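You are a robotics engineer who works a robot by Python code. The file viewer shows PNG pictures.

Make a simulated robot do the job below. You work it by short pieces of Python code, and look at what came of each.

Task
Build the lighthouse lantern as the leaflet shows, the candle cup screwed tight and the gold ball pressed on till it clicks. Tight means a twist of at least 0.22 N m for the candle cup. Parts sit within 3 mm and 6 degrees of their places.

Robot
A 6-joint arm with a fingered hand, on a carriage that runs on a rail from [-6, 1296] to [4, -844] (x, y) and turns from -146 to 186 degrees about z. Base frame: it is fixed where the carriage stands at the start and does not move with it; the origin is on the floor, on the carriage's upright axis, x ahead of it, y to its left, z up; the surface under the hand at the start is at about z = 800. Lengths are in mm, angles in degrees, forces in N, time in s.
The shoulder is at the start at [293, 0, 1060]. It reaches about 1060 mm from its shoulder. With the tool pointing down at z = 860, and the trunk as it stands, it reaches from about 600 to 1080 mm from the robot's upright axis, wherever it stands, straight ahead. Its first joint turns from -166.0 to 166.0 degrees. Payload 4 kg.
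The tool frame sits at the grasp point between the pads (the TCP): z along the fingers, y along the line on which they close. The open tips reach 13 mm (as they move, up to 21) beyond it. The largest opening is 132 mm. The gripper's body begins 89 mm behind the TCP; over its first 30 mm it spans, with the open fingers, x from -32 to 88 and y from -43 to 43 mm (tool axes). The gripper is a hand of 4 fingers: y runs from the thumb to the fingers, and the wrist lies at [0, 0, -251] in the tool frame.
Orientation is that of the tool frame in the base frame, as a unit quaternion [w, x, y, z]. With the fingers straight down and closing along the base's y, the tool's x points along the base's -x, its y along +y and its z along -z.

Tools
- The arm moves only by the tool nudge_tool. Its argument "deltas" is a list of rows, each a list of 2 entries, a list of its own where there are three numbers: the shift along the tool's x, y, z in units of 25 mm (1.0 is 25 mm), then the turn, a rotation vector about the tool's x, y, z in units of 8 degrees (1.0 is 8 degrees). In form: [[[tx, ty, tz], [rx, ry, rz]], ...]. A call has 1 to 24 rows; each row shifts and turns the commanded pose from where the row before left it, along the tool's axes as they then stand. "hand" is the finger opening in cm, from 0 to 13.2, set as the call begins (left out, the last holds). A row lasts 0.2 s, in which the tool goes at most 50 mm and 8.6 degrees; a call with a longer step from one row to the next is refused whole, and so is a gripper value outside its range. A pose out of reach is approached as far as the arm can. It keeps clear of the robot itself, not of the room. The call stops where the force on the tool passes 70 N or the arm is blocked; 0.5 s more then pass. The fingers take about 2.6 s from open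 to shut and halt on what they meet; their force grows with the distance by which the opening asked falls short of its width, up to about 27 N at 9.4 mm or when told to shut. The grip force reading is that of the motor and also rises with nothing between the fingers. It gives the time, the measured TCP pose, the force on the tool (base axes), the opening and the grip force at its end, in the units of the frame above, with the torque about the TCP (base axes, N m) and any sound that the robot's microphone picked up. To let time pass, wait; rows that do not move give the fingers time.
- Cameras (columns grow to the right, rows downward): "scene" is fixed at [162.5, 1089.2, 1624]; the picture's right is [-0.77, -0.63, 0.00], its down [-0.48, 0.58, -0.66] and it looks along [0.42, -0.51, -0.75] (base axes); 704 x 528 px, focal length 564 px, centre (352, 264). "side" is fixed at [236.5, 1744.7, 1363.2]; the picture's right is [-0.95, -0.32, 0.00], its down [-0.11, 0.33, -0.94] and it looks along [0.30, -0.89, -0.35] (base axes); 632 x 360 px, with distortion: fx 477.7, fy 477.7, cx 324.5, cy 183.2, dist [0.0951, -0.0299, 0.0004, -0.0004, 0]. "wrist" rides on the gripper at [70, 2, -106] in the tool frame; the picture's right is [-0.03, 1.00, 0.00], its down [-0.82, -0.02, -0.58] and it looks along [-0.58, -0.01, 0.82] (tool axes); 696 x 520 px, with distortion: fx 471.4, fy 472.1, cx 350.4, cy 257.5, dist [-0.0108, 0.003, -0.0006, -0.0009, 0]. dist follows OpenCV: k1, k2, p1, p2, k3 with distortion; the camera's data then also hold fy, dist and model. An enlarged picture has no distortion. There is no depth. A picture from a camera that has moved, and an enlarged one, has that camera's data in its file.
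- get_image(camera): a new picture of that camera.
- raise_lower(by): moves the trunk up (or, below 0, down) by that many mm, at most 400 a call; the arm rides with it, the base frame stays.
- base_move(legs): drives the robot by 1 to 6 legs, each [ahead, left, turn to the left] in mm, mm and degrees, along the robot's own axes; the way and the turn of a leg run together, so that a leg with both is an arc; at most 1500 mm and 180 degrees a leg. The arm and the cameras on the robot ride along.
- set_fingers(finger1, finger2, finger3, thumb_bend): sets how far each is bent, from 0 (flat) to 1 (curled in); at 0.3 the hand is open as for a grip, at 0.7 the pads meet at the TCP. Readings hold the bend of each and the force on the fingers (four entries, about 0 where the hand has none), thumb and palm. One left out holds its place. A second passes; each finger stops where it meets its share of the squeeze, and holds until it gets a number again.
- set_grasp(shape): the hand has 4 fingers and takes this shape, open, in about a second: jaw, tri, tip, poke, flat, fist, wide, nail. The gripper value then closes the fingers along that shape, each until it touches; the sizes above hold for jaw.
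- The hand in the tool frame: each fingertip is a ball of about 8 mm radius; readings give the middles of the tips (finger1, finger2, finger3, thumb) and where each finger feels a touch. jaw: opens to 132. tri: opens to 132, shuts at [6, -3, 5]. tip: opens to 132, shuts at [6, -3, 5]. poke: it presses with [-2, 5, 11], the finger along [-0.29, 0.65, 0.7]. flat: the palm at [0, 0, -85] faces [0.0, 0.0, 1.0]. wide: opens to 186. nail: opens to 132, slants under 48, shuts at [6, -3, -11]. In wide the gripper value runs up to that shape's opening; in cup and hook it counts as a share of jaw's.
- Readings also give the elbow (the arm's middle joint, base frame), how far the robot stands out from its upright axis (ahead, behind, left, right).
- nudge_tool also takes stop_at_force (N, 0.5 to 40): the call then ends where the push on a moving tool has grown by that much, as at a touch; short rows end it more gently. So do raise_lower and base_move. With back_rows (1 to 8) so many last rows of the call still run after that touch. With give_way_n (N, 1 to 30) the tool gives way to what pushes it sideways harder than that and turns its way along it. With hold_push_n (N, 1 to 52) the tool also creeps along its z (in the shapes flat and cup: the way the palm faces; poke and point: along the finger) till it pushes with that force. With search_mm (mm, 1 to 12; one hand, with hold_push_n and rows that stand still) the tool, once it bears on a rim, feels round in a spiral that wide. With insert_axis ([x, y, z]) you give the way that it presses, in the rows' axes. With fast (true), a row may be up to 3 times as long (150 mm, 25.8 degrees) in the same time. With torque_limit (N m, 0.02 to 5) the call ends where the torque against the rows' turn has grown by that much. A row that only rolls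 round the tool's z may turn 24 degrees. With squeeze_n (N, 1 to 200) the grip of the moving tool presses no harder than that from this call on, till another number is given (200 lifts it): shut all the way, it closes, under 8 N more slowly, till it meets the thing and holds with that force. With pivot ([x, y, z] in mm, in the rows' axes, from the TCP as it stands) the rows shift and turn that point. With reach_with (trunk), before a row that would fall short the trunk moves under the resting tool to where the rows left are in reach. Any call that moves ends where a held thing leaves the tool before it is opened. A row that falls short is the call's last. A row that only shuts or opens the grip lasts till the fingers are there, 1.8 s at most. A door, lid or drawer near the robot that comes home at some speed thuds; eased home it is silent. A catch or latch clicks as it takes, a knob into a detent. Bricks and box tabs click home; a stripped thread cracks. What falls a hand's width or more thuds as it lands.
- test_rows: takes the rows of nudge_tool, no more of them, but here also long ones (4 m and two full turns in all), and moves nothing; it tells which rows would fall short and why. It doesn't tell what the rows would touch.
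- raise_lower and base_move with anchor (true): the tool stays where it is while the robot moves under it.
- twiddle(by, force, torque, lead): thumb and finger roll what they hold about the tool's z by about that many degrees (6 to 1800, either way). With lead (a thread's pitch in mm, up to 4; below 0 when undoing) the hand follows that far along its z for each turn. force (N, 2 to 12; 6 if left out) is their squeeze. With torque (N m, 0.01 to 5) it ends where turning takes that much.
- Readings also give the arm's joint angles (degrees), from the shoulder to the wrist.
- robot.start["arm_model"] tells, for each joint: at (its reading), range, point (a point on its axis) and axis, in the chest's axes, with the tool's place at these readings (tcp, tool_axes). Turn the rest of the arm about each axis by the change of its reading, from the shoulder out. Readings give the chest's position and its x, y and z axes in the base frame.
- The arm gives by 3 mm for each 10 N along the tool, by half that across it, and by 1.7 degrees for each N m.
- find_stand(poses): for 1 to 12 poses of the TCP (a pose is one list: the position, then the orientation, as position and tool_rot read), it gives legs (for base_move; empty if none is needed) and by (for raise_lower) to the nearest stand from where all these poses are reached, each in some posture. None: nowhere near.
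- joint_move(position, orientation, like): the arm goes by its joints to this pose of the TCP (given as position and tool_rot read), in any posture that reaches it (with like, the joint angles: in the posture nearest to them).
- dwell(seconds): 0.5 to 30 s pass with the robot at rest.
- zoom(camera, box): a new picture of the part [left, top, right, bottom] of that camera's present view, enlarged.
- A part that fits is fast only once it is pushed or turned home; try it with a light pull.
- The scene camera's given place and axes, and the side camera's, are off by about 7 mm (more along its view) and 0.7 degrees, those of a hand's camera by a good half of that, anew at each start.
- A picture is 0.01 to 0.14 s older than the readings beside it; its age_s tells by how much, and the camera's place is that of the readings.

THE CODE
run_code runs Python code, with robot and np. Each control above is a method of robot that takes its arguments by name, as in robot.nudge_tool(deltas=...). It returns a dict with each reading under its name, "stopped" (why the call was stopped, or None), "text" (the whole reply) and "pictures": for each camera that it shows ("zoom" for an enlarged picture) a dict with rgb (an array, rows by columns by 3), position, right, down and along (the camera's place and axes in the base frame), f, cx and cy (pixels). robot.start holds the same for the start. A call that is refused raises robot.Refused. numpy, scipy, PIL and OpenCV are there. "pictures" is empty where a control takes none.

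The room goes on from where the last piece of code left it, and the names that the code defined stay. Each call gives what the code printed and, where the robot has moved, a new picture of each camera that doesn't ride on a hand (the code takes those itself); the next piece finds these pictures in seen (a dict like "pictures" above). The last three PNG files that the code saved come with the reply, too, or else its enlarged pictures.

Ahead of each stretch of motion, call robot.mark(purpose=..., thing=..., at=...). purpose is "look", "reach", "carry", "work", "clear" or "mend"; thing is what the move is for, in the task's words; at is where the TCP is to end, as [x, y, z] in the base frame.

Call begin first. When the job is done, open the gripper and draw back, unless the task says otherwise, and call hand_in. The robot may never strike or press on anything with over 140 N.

Request:
begin()

```text
The code runs in /workdir/runs/start0.
t: 0.0
position: [716.8, 217.2, 1040.2]
tool_rot: [0.0, 0.0, 1.0, -0.001]
contact_force: [-0.2, 0.3, 0.4]
wrist_torque: [0.01, 0.01, 0.02]
width: 132.1
gripper_force: 0.2
shape: jaw
bend: [0.3, 0.3, 0.3, 0.3]
finger forces: [0.0, 0.0, 0.1, 0.1, 0.0, 0.0]
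fingertips: [[18.2, 74.5, 4.4], [-17.5, 73.9, 5.1], [-18.4, -75.2, 5.1], [19.1, -74.0, 5.2]]
joint angles: [-27.3, 13.6, 0.0, 109.3, 0.0, 57.1, -62.7]
elbow: [414.7, 63.8, 1461.9]
trunk travel left (down, up): [-375.0, 253.0]
robot x, y, heading: [0.7, -2.7, -0.1]
stands out: [776.0, 300.0, 1526.0, 1075.0]
chest position: [291.7, -0.1, 1058.9]
chest axes: [[1.0, 0.0, 0.0], [0.0, 1.0, 0.0], [0.0, 0.0, 1.0]]
at 0 s; pictures: scene, side
```

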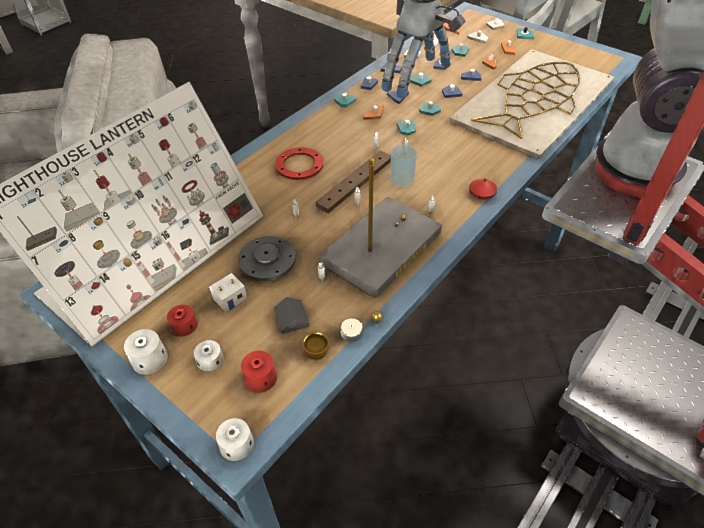

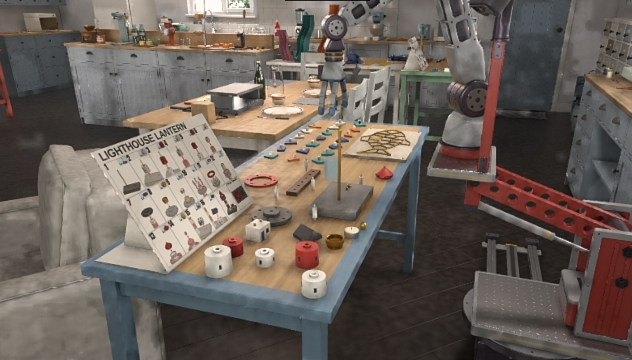

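```python
from PIL import Image
import cv2
print(robot.start.keys())
print(robot.start['arm_model'])
def save(p,name):
    Image.fromarray(p['rgb'] if isinstance(p,dict) else p).save(name)
r=robot.zoom(camera='scene',box=[0,80,270,350])
print(r.keys(), r['text'])
p=r['pictures']['zoom']; print({k:(v if k!='rgb' else v.shape) for k,v in p.items()})
save(p,'leaf.png')
```

```text
dict_keys(['stopped', 'text', 't', 'position', 'tool_rot', 'contact_force', 'wrist_torque', 'width', 'gripper_force', 'shape', 'bend', 'finger forces', 'fingertips', 'joint angles', 'elbow', 'trunk travel left (down, up)', 'robot x, y, heading', 'stands out', 'chest position', 'chest axes', 'pictures', 'arm_model'])
{'at': [-27.29, 13.64, 0.0, 109.3, -0.01, 57.06, -62.71], 'range': [[-164.0, 164.0], [-84.0, 118.0], [0.0, 0.0], [2.0, 147.0], [-164.0, 164.0], [-115.0, 115.0], [-172.0, 172.0]], 'point': [[0.0, 0.0, -162.5], [0.0, 0.0, 0.0], [26.7, 13.7, 123.6], [123.4, 63.7, 402.6], [232.5, 120.0, 370.8], [423.2, 218.3, 231.8], [423.2, 218.3, 161.8]], 'axis': [[0.0, 0.0, -1.0], [-0.4584, 0.8887, 0.0], [0.0, 0.0, 0.0], [-0.4584, 0.8887, 0.0], [0.7459, 0.3847, -0.5438], [-0.4585, 0.8887, -0.0001], [0.0001, -0.0001, -1.0]], 'slides': [False, False, False, False, False, False, False], 'tcp': [423.3, 218.3, -19.6], 'tool_axes': [[-1.0, 0.0, -0.0001], [0.0, 1.0, -0.0001], [0.0001, -0.0001, -1.0]]}
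dict_keys(['stopped', 'text', '1.96 times; it has an f, cx and cy of its own', 'pictures']) 1.96 times; it has an f, cx and cy of its own
{'position': array([ 162.5, 1089.2, 1624. ]), 'right': array([-0.7739, -0.6333,  0.    ]), 'down': array([-0.4766,  0.5824, -0.6585]), 'along': array([ 0.4171, -0.5096, -0.7525]), 'f': 1102.1, 'cx': 688.4, 'cy': 359.8, 'age_s': 0.023, 'rgb': (528, 704, 3)}
at 0 s; pictures: leaf.png
```

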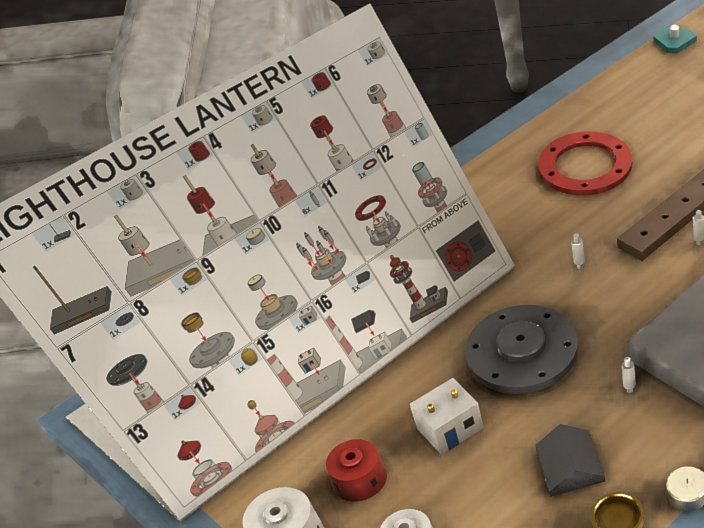

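```python
def zoom(cam,box):
    return robot.zoom(camera=cam,box=list(box))['pictures']['zoom']
def ray(p,u,v):
    d=np.array(p['along'])+np.array(p['right'])*(u-p['cx'])/p['f']+np.array(p['down'])*(v-p['cy'])/p.get('fy',p['f'])
    return d/np.linalg.norm(d)
def onz(p,u,v,z):
    d=ray(p,u,v);o=np.array(p['position']);return o+d*(z-o[2])/d[2]
def proj(p,X):
    X=np.array(X,float)-np.array(p['position'])
    z=X@np.array(p['along'])
    return np.stack([p['cx']+p['f']*(X@np.array(p['right']))/z,p['cy']+p.get('fy',p['f'])*(X@np.array(p['down']))/z],-1)
S0=robot.start['pictures']['scene']
print({k:v for k,v in S0.items() if k!='rgb'})
# mosaic at 6x
def mosaic(cam,P0,box,scale=6):
    H0,W0=P0['rgb'].shape[:2]
    w=W0/scale;h=H0/scale
    out=np.zeros((int((box[3]-box[1])*scale),int((box[2]-box[0])*scale),3),np.uint8)
    ys=np.arange(box[1],box[3],h-4);xs=np.arange(box[0],box[2],w-4)
    for y in ys:
        for x in xs:
            x=min(x,W0-w);yy=min(y,H0-h)
            z=zoom(cam,[x,yy,x+w,yy+h])
            s=z['f']/P0['f']
            # out pixel -> normalised
            U,V=np.meshgrid(np.arange(out.shape[1]),np.arange(out.shape[0]))
            u=((U/scale+box[0])-P0['cx'])*s+z['cx'];v=((V/scale+box[1])-P0['cy'])*s+z['cy']
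            m=(u>=0)&(u<W0-1)&(v>=0)&(v<H0-1)
            im=cv2.remap(z['rgb'],u.astype(np.float32),v.astype(np.float32),cv2.INTER_LINEAR)
            out[m]=im[m]
    q=dict(P0);q['rgb']=out;q['f']=P0['f']*scale;q['cx']=(P0['cx']-box[0])*scale;q['cy']=(P0['cy']-box[1])*scale
    for k in('fy','dist'):q.pop(k,None)
    return q
L=mosaic('scene',S0,[0,78,270,350])
# corners of the leaflet in the 1.96 zoom
c=np.array([[371,4],[513,266],[180,520],[-35,225]],float)
c0=(c-[688.4,359.8])/1102.1*L['f']+[L['cx'],L['cy']]
Wd,Hd=2400,1600
Hm=cv2.getPerspectiveTransform(c0.astype(np.float32),np.float32([[Wd,0],[Wd,Hd],[0,Hd],[0,0]]))
R=cv2.warpPerspective(L['rgb'],Hm,(Wd,Hd),flags=cv2.INTER_CUBIC)
save(R[150:,:1250],'l1.png');save(R[150:,1150:],'l2.png')
```

```text
{'position': array([ 162.5, 1089.2, 1624. ]), 'right': array([-0.7739, -0.6333,  0.    ]), 'down': array([-0.4766,  0.5824, -0.6585]), 'along': array([ 0.4171, -0.5096, -0.7525]), 'f': 563.6, 'cx': 352.0, 'cy': 264.0, 'age_s': 0.023}
at 0 s; pictures: l1.png, l2.png
```

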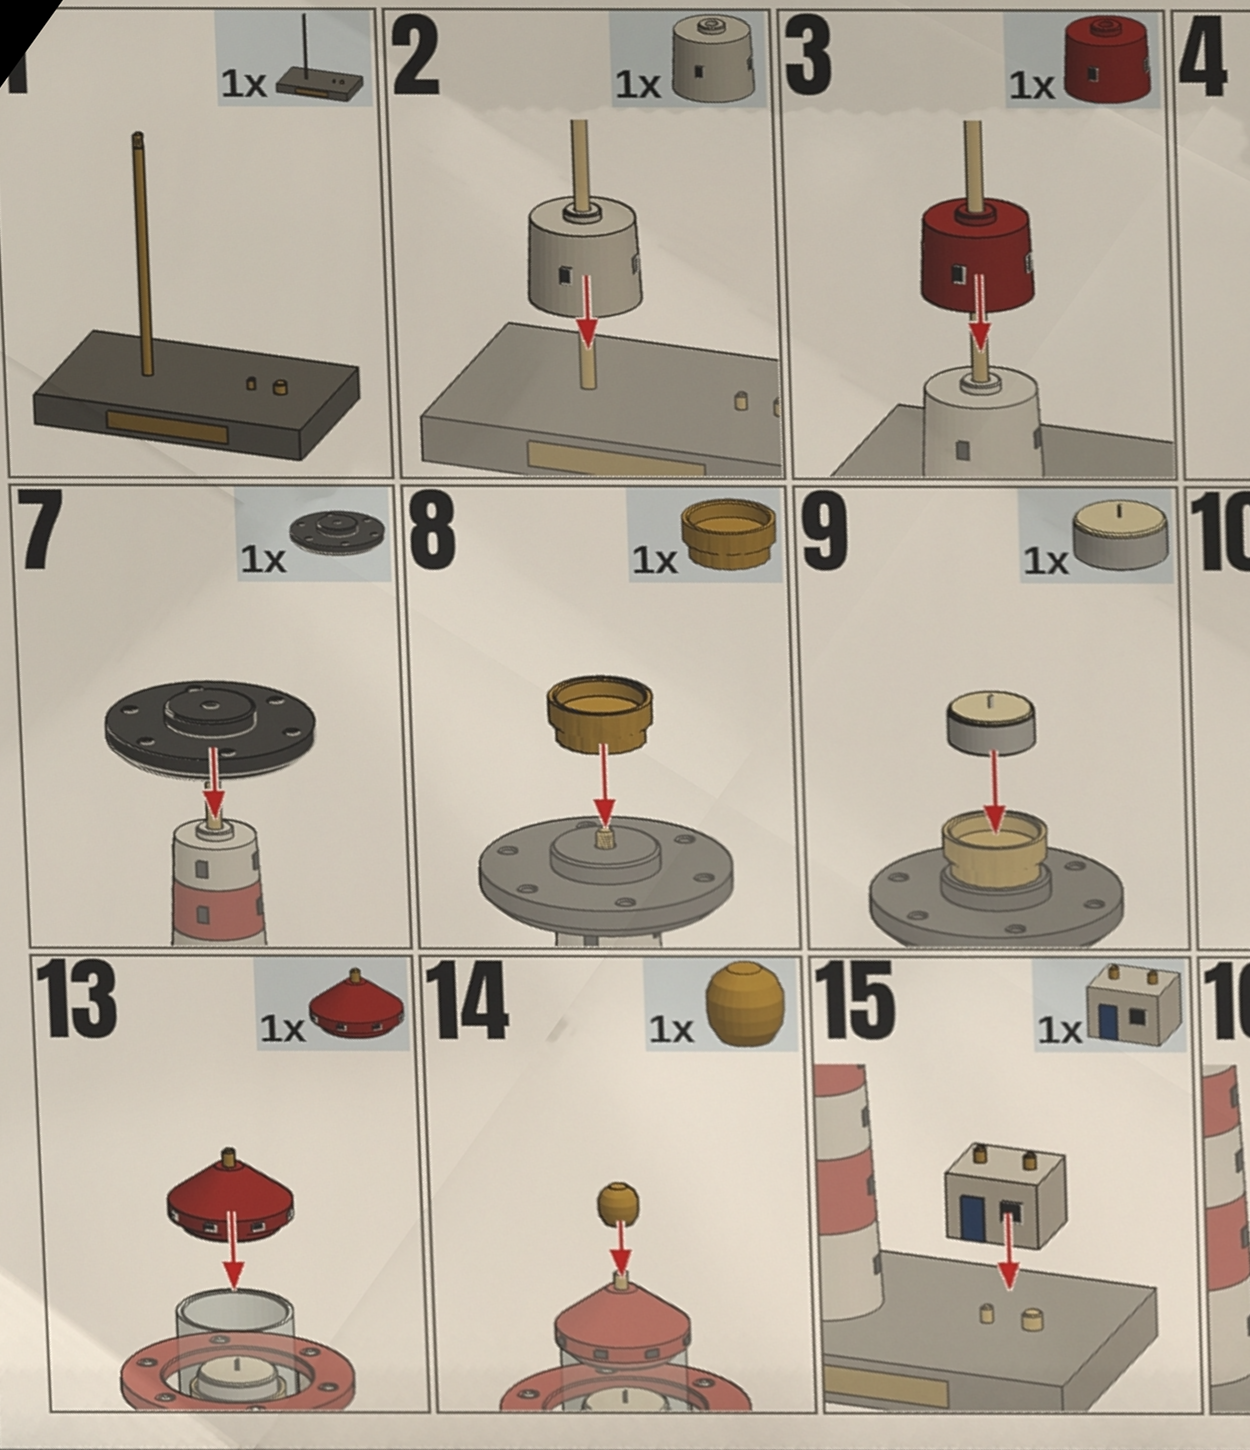

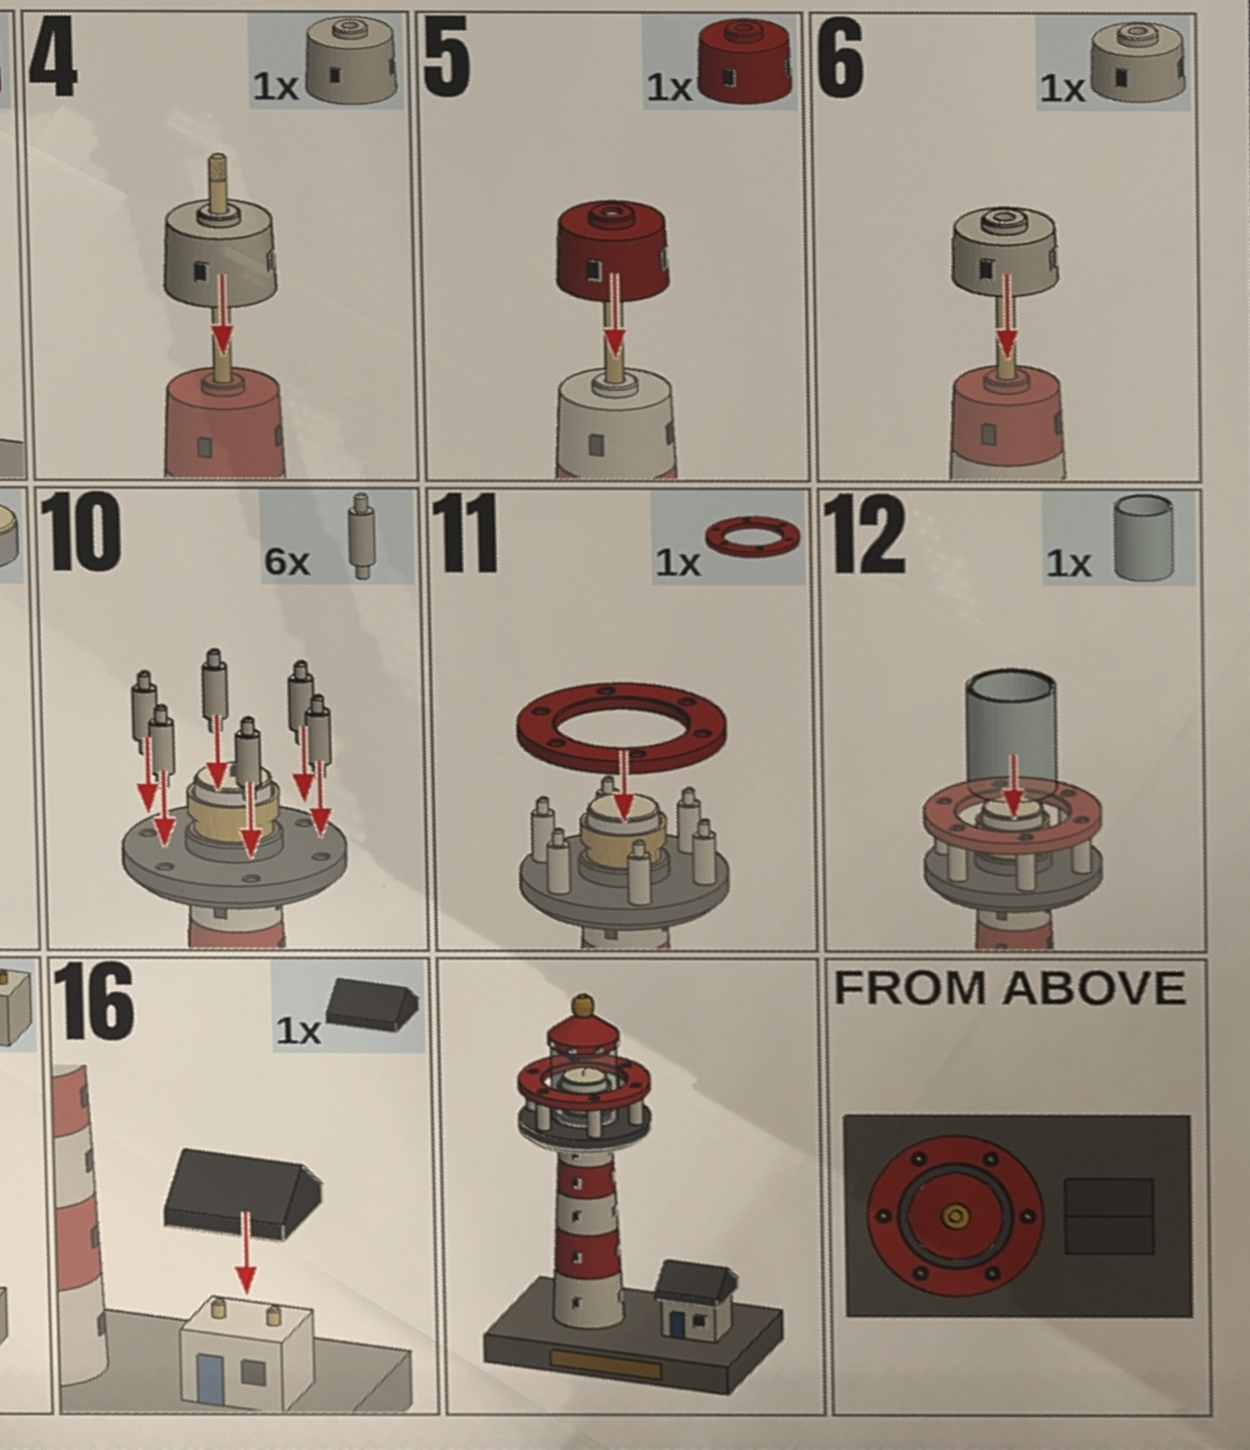

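```python
M=mosaic('scene',S0,[110,110,520,480])
print(M['rgb'].shape)
save(M['rgb'][1080:2220,0:1300],'a.png')
save(M['rgb'][0:1150,850:2460],'b.png')
save(M['rgb'][600:1650,500:1800],'c.png')
```

```text
(2220, 2460, 3)
at 0 s; pictures: a.png, b.png, c.png
```

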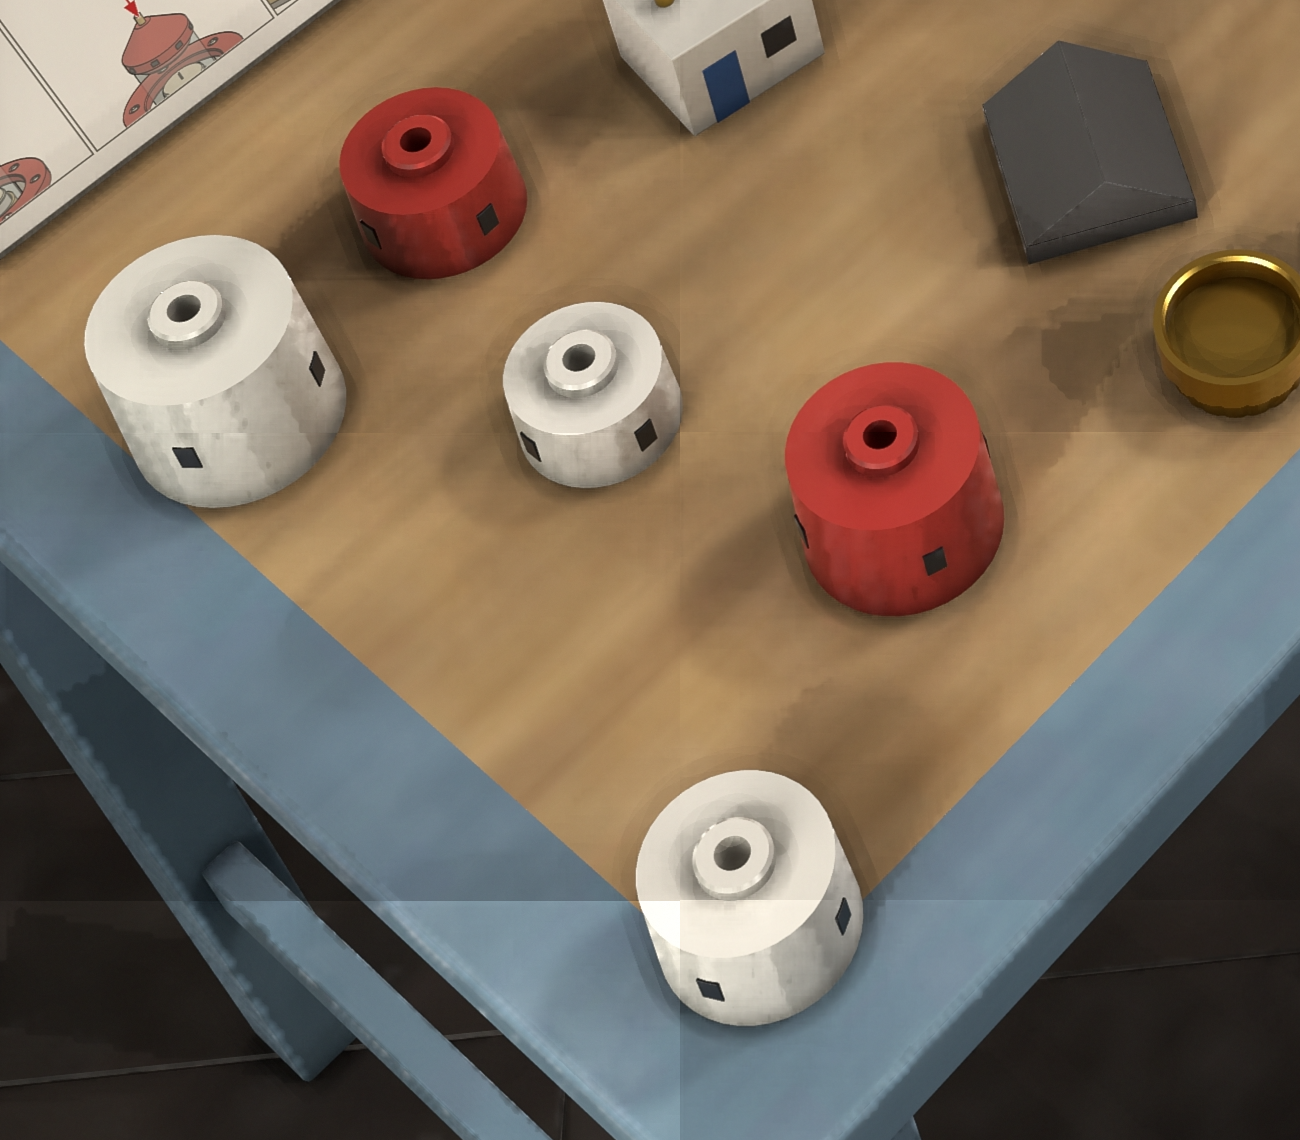

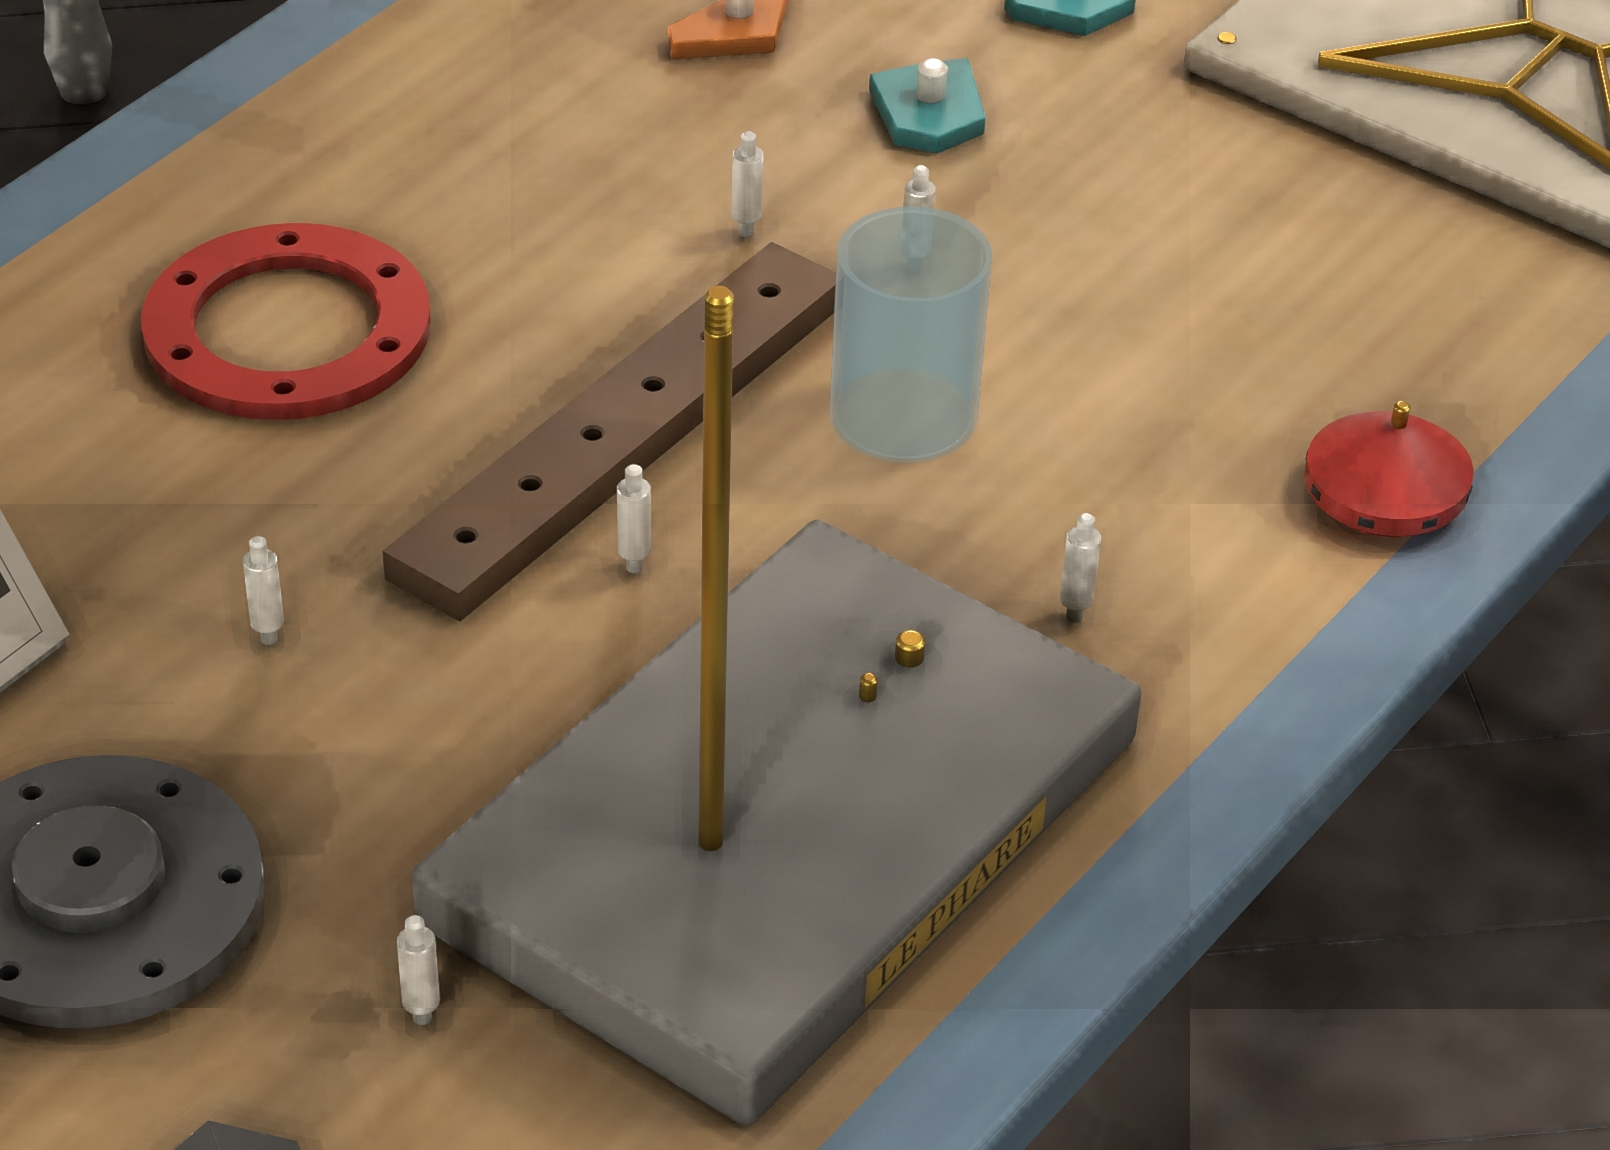

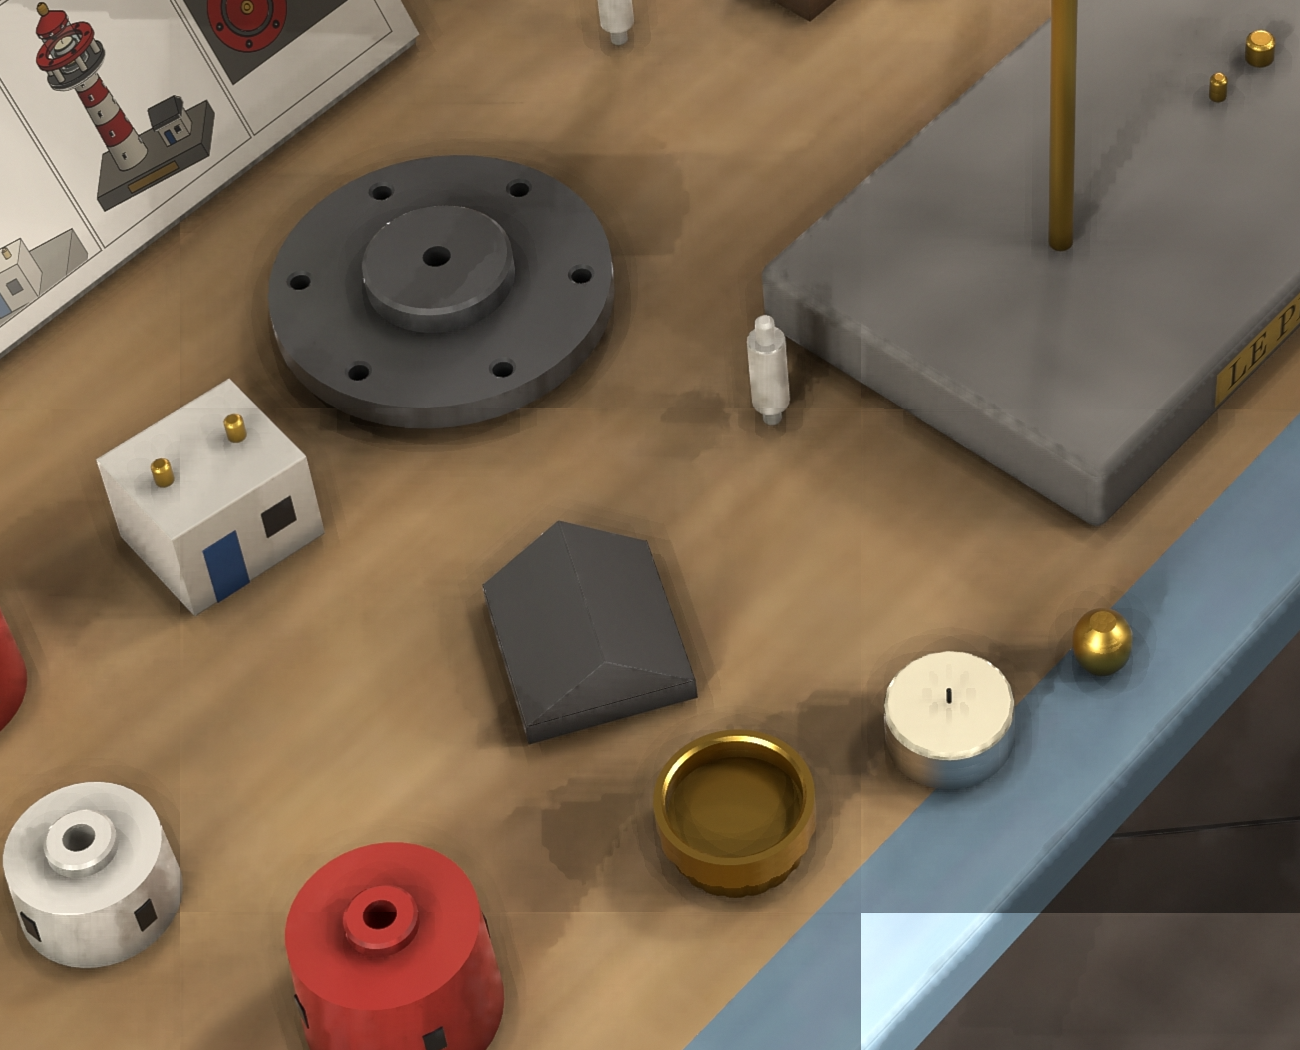

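```python
D0=robot.start['pictures']['side']
print({k:v for k,v in D0.items() if k!='rgb'})
z=zoom('side',[280,120,385,180]);print({k:v for k,v in z.items() if k!='rgb'})
MS=mosaic('side',D0,[190,110,410,310])
save(MS['rgb'],'ms.png')
r=robot.get_image(camera='wrist');W0=r['pictures']['wrist'];print({k:v for k,v in W0.items() if k!='rgb'})
save(W0,'w.png')
```

```text
{'position': array([ 236.5, 1744.7, 1363.2]), 'right': array([-0.9467, -0.3221,  0.    ]), 'down': array([-0.1125,  0.3306, -0.9371]), 'along': array([ 0.3018, -0.8871, -0.3492]), 'f': 477.7, 'cx': 324.5, 'cy': 183.2, 'fy': 477.7, 'dist': array([ 0.0951, -0.0299,  0.0004, -0.0004,  0.    ]), 'model': 'radial', 'age_s': 0.015}
{'position': array([ 236.5, 1744.7, 1363.2]), 'right': array([-0.9467, -0.3221,  0.    ]), 'down': array([-0.1125,  0.3306, -0.9371]), 'along': array([ 0.3018, -0.8871, -0.3492]), 'f': 2851.1, 'cx': 268.4, 'cy': 376.7, 'age_s': 0.015}
{'position': array([ 647.8,  221.8, 1145.9]), 'right': array([ 2.550e-02,  9.997e-01, -2.000e-04]), 'down': array([ 0.8161, -0.0208,  0.5775]), 'along': array([ 0.5774, -0.0149, -0.8164]), 'f': 471.4, 'cx': 350.4, 'cy': 257.5, 'fy': 472.1, 'dist': array([-0.0108,  0.003 , -0.0006, -0.0009,  0.    ]), 'model': 'radial', 'age_s': 0.045}
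at 0 s; pictures: ms.png, w.png
```

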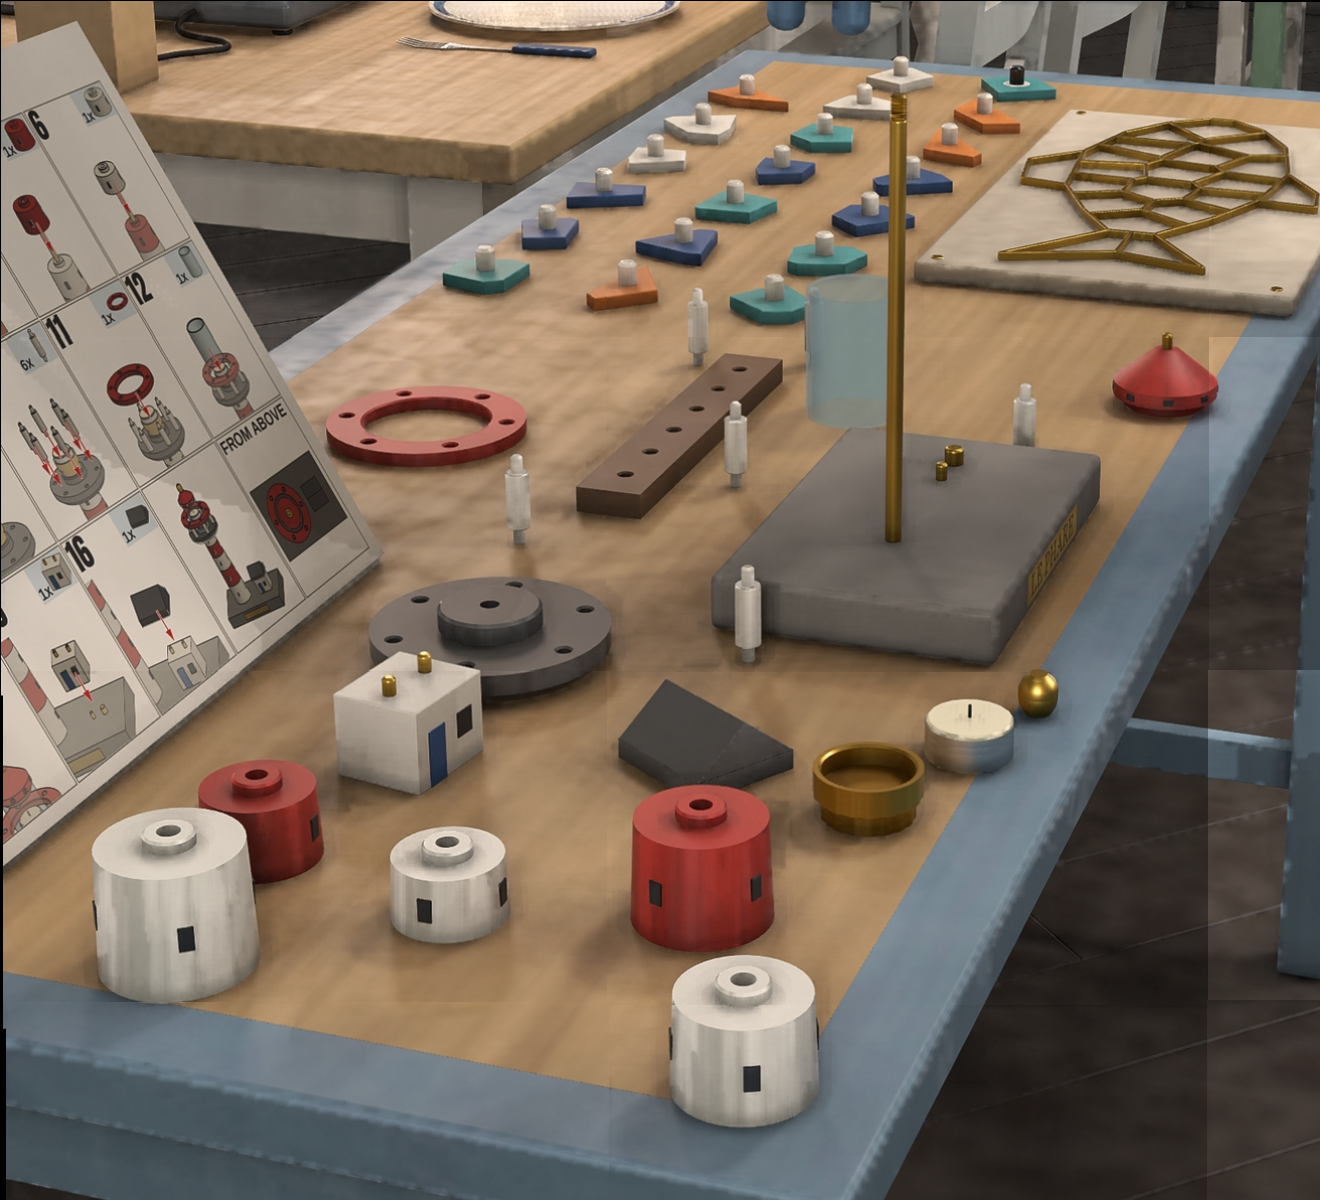

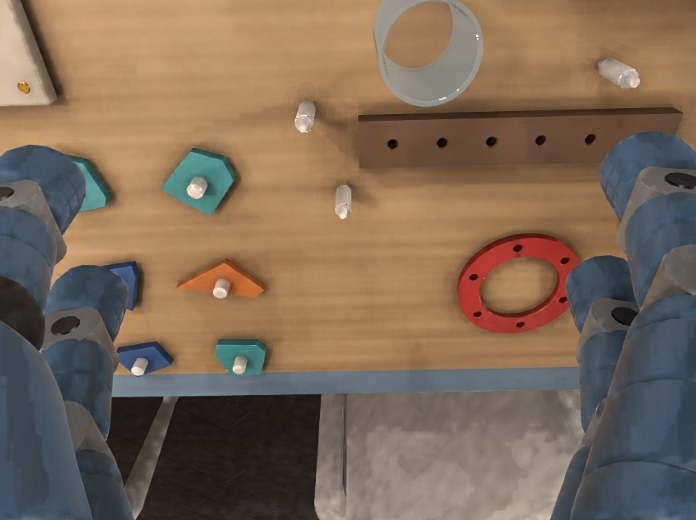

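```python
A=lambda u,v:(u,v+1080); B=lambda u,v:(u+850,v); C=lambda u,v:(u+500,v+600)
corr={'rodtop':(B(720,293),(899,98)),'rodbase':(B(711,843),(893,538)),'pegS':(B(869,677),(941,465)),'pegL':(B(910,637),(954,449)),
'W1':(A(184,308),(168,831)),'R4':(A(415,139),(257,775)),'W5':(A(578,357),(447,842)),'R2':(A(879,433),(701,805)),'W3':(A(732,852),(743,979)),
'gal':(C(436,256),(490,604)),'hp1':(C(162,463),(389,679)),'hp2':(C(234,419),(424,656)),'wick':(C(949,690),(970,706)),'ball':(C(1103,621),(1038,674)),
'cap':(B(1402,405),(1167,336)),'p1':(B(748,136),(698,290)),'p3':(B(634,470),(736,404)),'p4':(B(258,541),(516,457)),'p5':(B(415,920),(747,568)),'p6':(B(1086,518),(1025,386)),
'k1':(B(465,536),(625,474)),'k2':(B(530,484),(650,451)),'k3':(B(592,433),(674,429)),'k4':(B(652,384),(696,409)),'k6':(B(769,290),(738,369)),
'cup':(C(735,797),(868,765)),'rail':(B(286,312),(427,419)),'hb':(C(195,613),(417,794)),'ht':(C(174,540),(415,711))}
def tri(obs):
    Aa=np.zeros((3,3));b=np.zeros(3)
    for p,uv in obs:
        d=ray(p,*uv);Pm=np.eye(3)-np.outer(d,d);Aa+=Pm;b+=Pm@np.array(p['position'])
    X=np.linalg.solve(Aa,b)
    return X,[np.round(proj(p,X)-uv,1) for p,uv in obs]
np.set_printoptions(suppress=True,precision=2,linewidth=160)
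for k,(a,b) in corr.items():
    X,e=tri([(M,a),(MS,b)]);print(k,X.round(1),e)
MW=mosaic('wrist',W0,[0,0,696,400],scale=3);save(MW['rgb'],'mw.png')
```

```text
rodtop [ 610.8  497.  1044. ] [array([-15.4, -14.4]), array([10.3,  6.6])]
rodbase [610.  495.5 822.1] [array([-17.2, -15. ]), array([13.1,  7. ])]
pegS [611.6 407.4 828.6] [array([-15.7, -13.7]), array([11.8,  6.3])]
pegL [611.7 383.6 829.1] [array([-15. , -13.1]), array([11.2,  6. ])]
W1 [767.5 911.3 842.8] [array([-23.7, -19.1]), array([18. , 12.1])]
R4 [777.5 827.8 824.3] [array([-21.5, -18. ]), array([16.6, 11. ])]
W5 [684.7 846.1 820.1] [array([-19.7, -16.8]), array([15.5,  9.6])]
R2 [590.5 816.3 838.4] [array([-16.5, -14.5]), array([13.1,  7.4])]
W3 [535.5 921.2 831.9] [array([-16.1, -14.4]), array([13.3,  7.2])]
gal [767.5 624.1 816.8] [array([-19.5, -17.2]), array([14.9,  9.6])]
hp1 [758.3 746.3 834. ] [array([-20.5, -17.6]), array([15.6, 10.2])]
hp2 [754.  720.9 834.4] [array([-20.2, -17.6]), array([15.4, 10.1])]
wick [528.2 650.5 815.3] [array([-15. , -13.1]), array([11.8,  5.9])]
ball [510.6 599.9 810.9] [array([-14.8, -12.8]), array([11.6,  5.5])]
cap [541.5 180.7 835.7] [array([-14.5, -12. ]), array([10.5,  4.9])]
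p1 [821.4 205.1 840.3] [array([-17.5, -16.5]), array([12.9,  8.3])]
p3 [731.8 385.4 839.8] [array([-17.5, -15.9]), array([13. ,  7.9])]
p4 [811.3 494.2 838. ] [array([-19.6, -17.9]), array([14.6,  9.7])]
p5 [651.8 591.4 838.8] [array([-17.5, -15.5]), array([13.3,  7.7])]
p6 [593.1 307.7 841. ] [array([-15.5, -13.4]), array([11.5,  5.9])]
k1 [781.7 420.9 805.8] [array([-18.8, -17.1]), array([14.3,  9. ])]
k2 [781.6 384.9 806. ] [array([-18.7, -17. ]), array([14.1,  8.8])]
k3 [781.6 349.1 806.4] [array([-18.1, -16.5]), array([13.7,  8.5])]
k4 [782.4 312.6 805.7] [array([-17.8, -16.3]), array([13.4,  8.3])]
k6 [783.  240.  805.8] [array([-18.2, -16.6]), array([13.6,  8.3])]
cup [553.2 716.9 814. ] [array([-17. , -14.9]), array([13.6,  7.1])]
rail [927.  360.8 798. ] [array([-20.1, -18.8]), array([15.1, 10.5])]
hb [740.2 760.1 788.7] [array([-21.1, -18.1]), array([16.7, 10.4])]
ht [738.1 761.6 828.7] [array([-22.4, -19.2]), array([17.2, 11. ])]
at 0 s; pictures: none, as the robot has not moved
```

View /workdir/runs/start0/mw.png

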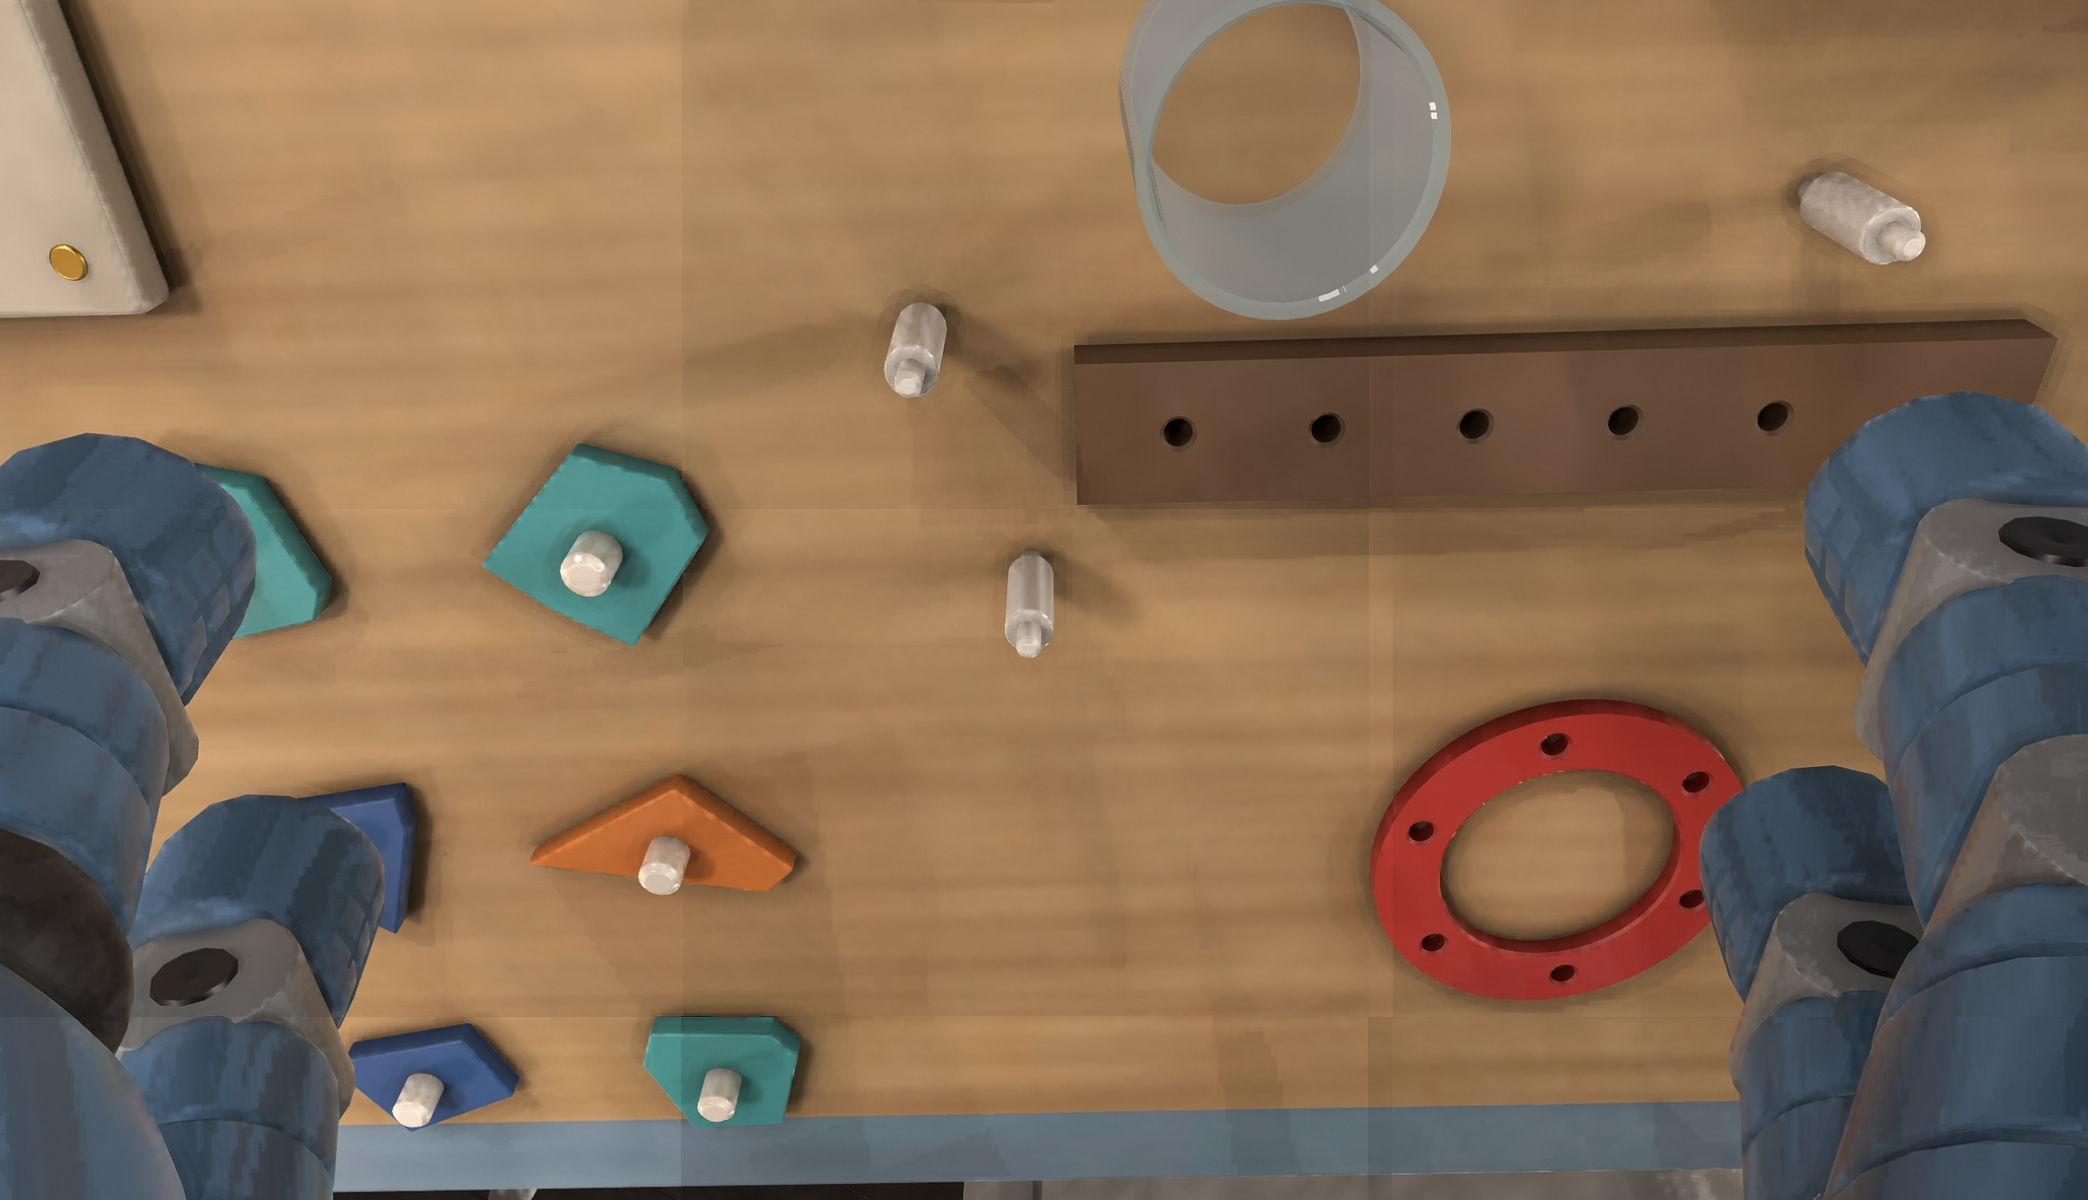

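```python
hs=zoom('scene',[365,15,482,103]);hd=zoom('side',[280,65,385,125])
save(hs,'hs.png');save(hd,'hd.png')
print(robot.start['text'])
```

```text
t: 0.0
position: [716.8, 217.2, 1040.2]
tool_rot: [0.0, 0.0, 1.0, -0.001]
contact_force: [-0.2, 0.3, 0.4]
wrist_torque: [0.01, 0.01, 0.02]
width: 132.1
gripper_force: 0.2
shape: jaw
bend: [0.3, 0.3, 0.3, 0.3]
finger forces: [0.0, 0.0, 0.1, 0.1, 0.0, 0.0]
fingertips: [[18.2, 74.5, 4.4], [-17.5, 73.9, 5.1], [-18.4, -75.2, 5.1], [19.1, -74.0, 5.2]]
joint angles: [-27.3, 13.6, 0.0, 109.3, 0.0, 57.1, -62.7]
elbow: [414.7, 63.8, 1461.9]
trunk travel left (down, up): [-375.0, 253.0]
robot x, y, heading: [0.7, -2.7, -0.1]
stands out: [776.0, 300.0, 1526.0, 1075.0]
chest position: [291.7, -0.1, 1058.9]
chest axes: [[1.0, 0.0, 0.0], [0.0, 1.0, 0.0], [0.0, 0.0, 1.0]]
at 0 s; pictures: hs.png, hd.png
```

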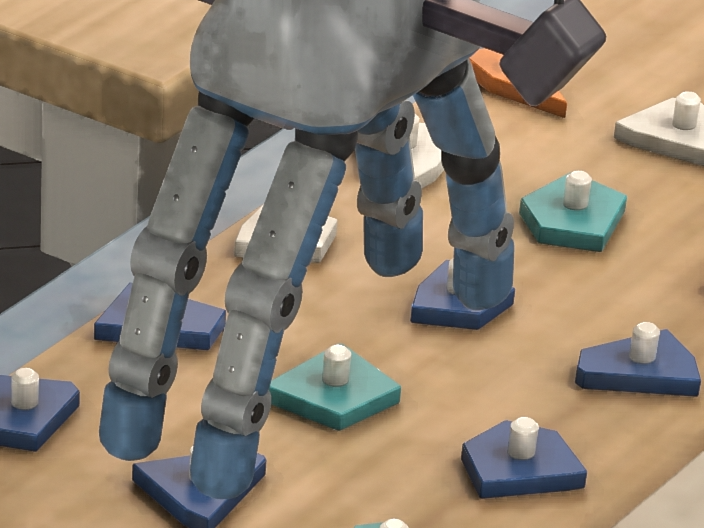

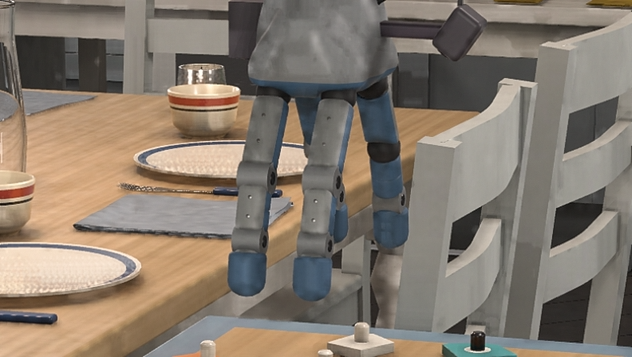

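```python
hd2=zoom('side',[245,0,455,120]);save(cv2.resize(hd2['rgb'],None,fx=2,fy=2,interpolation=cv2.INTER_CUBIC),'hd2.png')
MT=mosaic('scene',S0,[325,10,630,165]);save(MT['rgb'],'mt.png')
```

```text
at 0 s; pictures: hd2.png, mt.png
```

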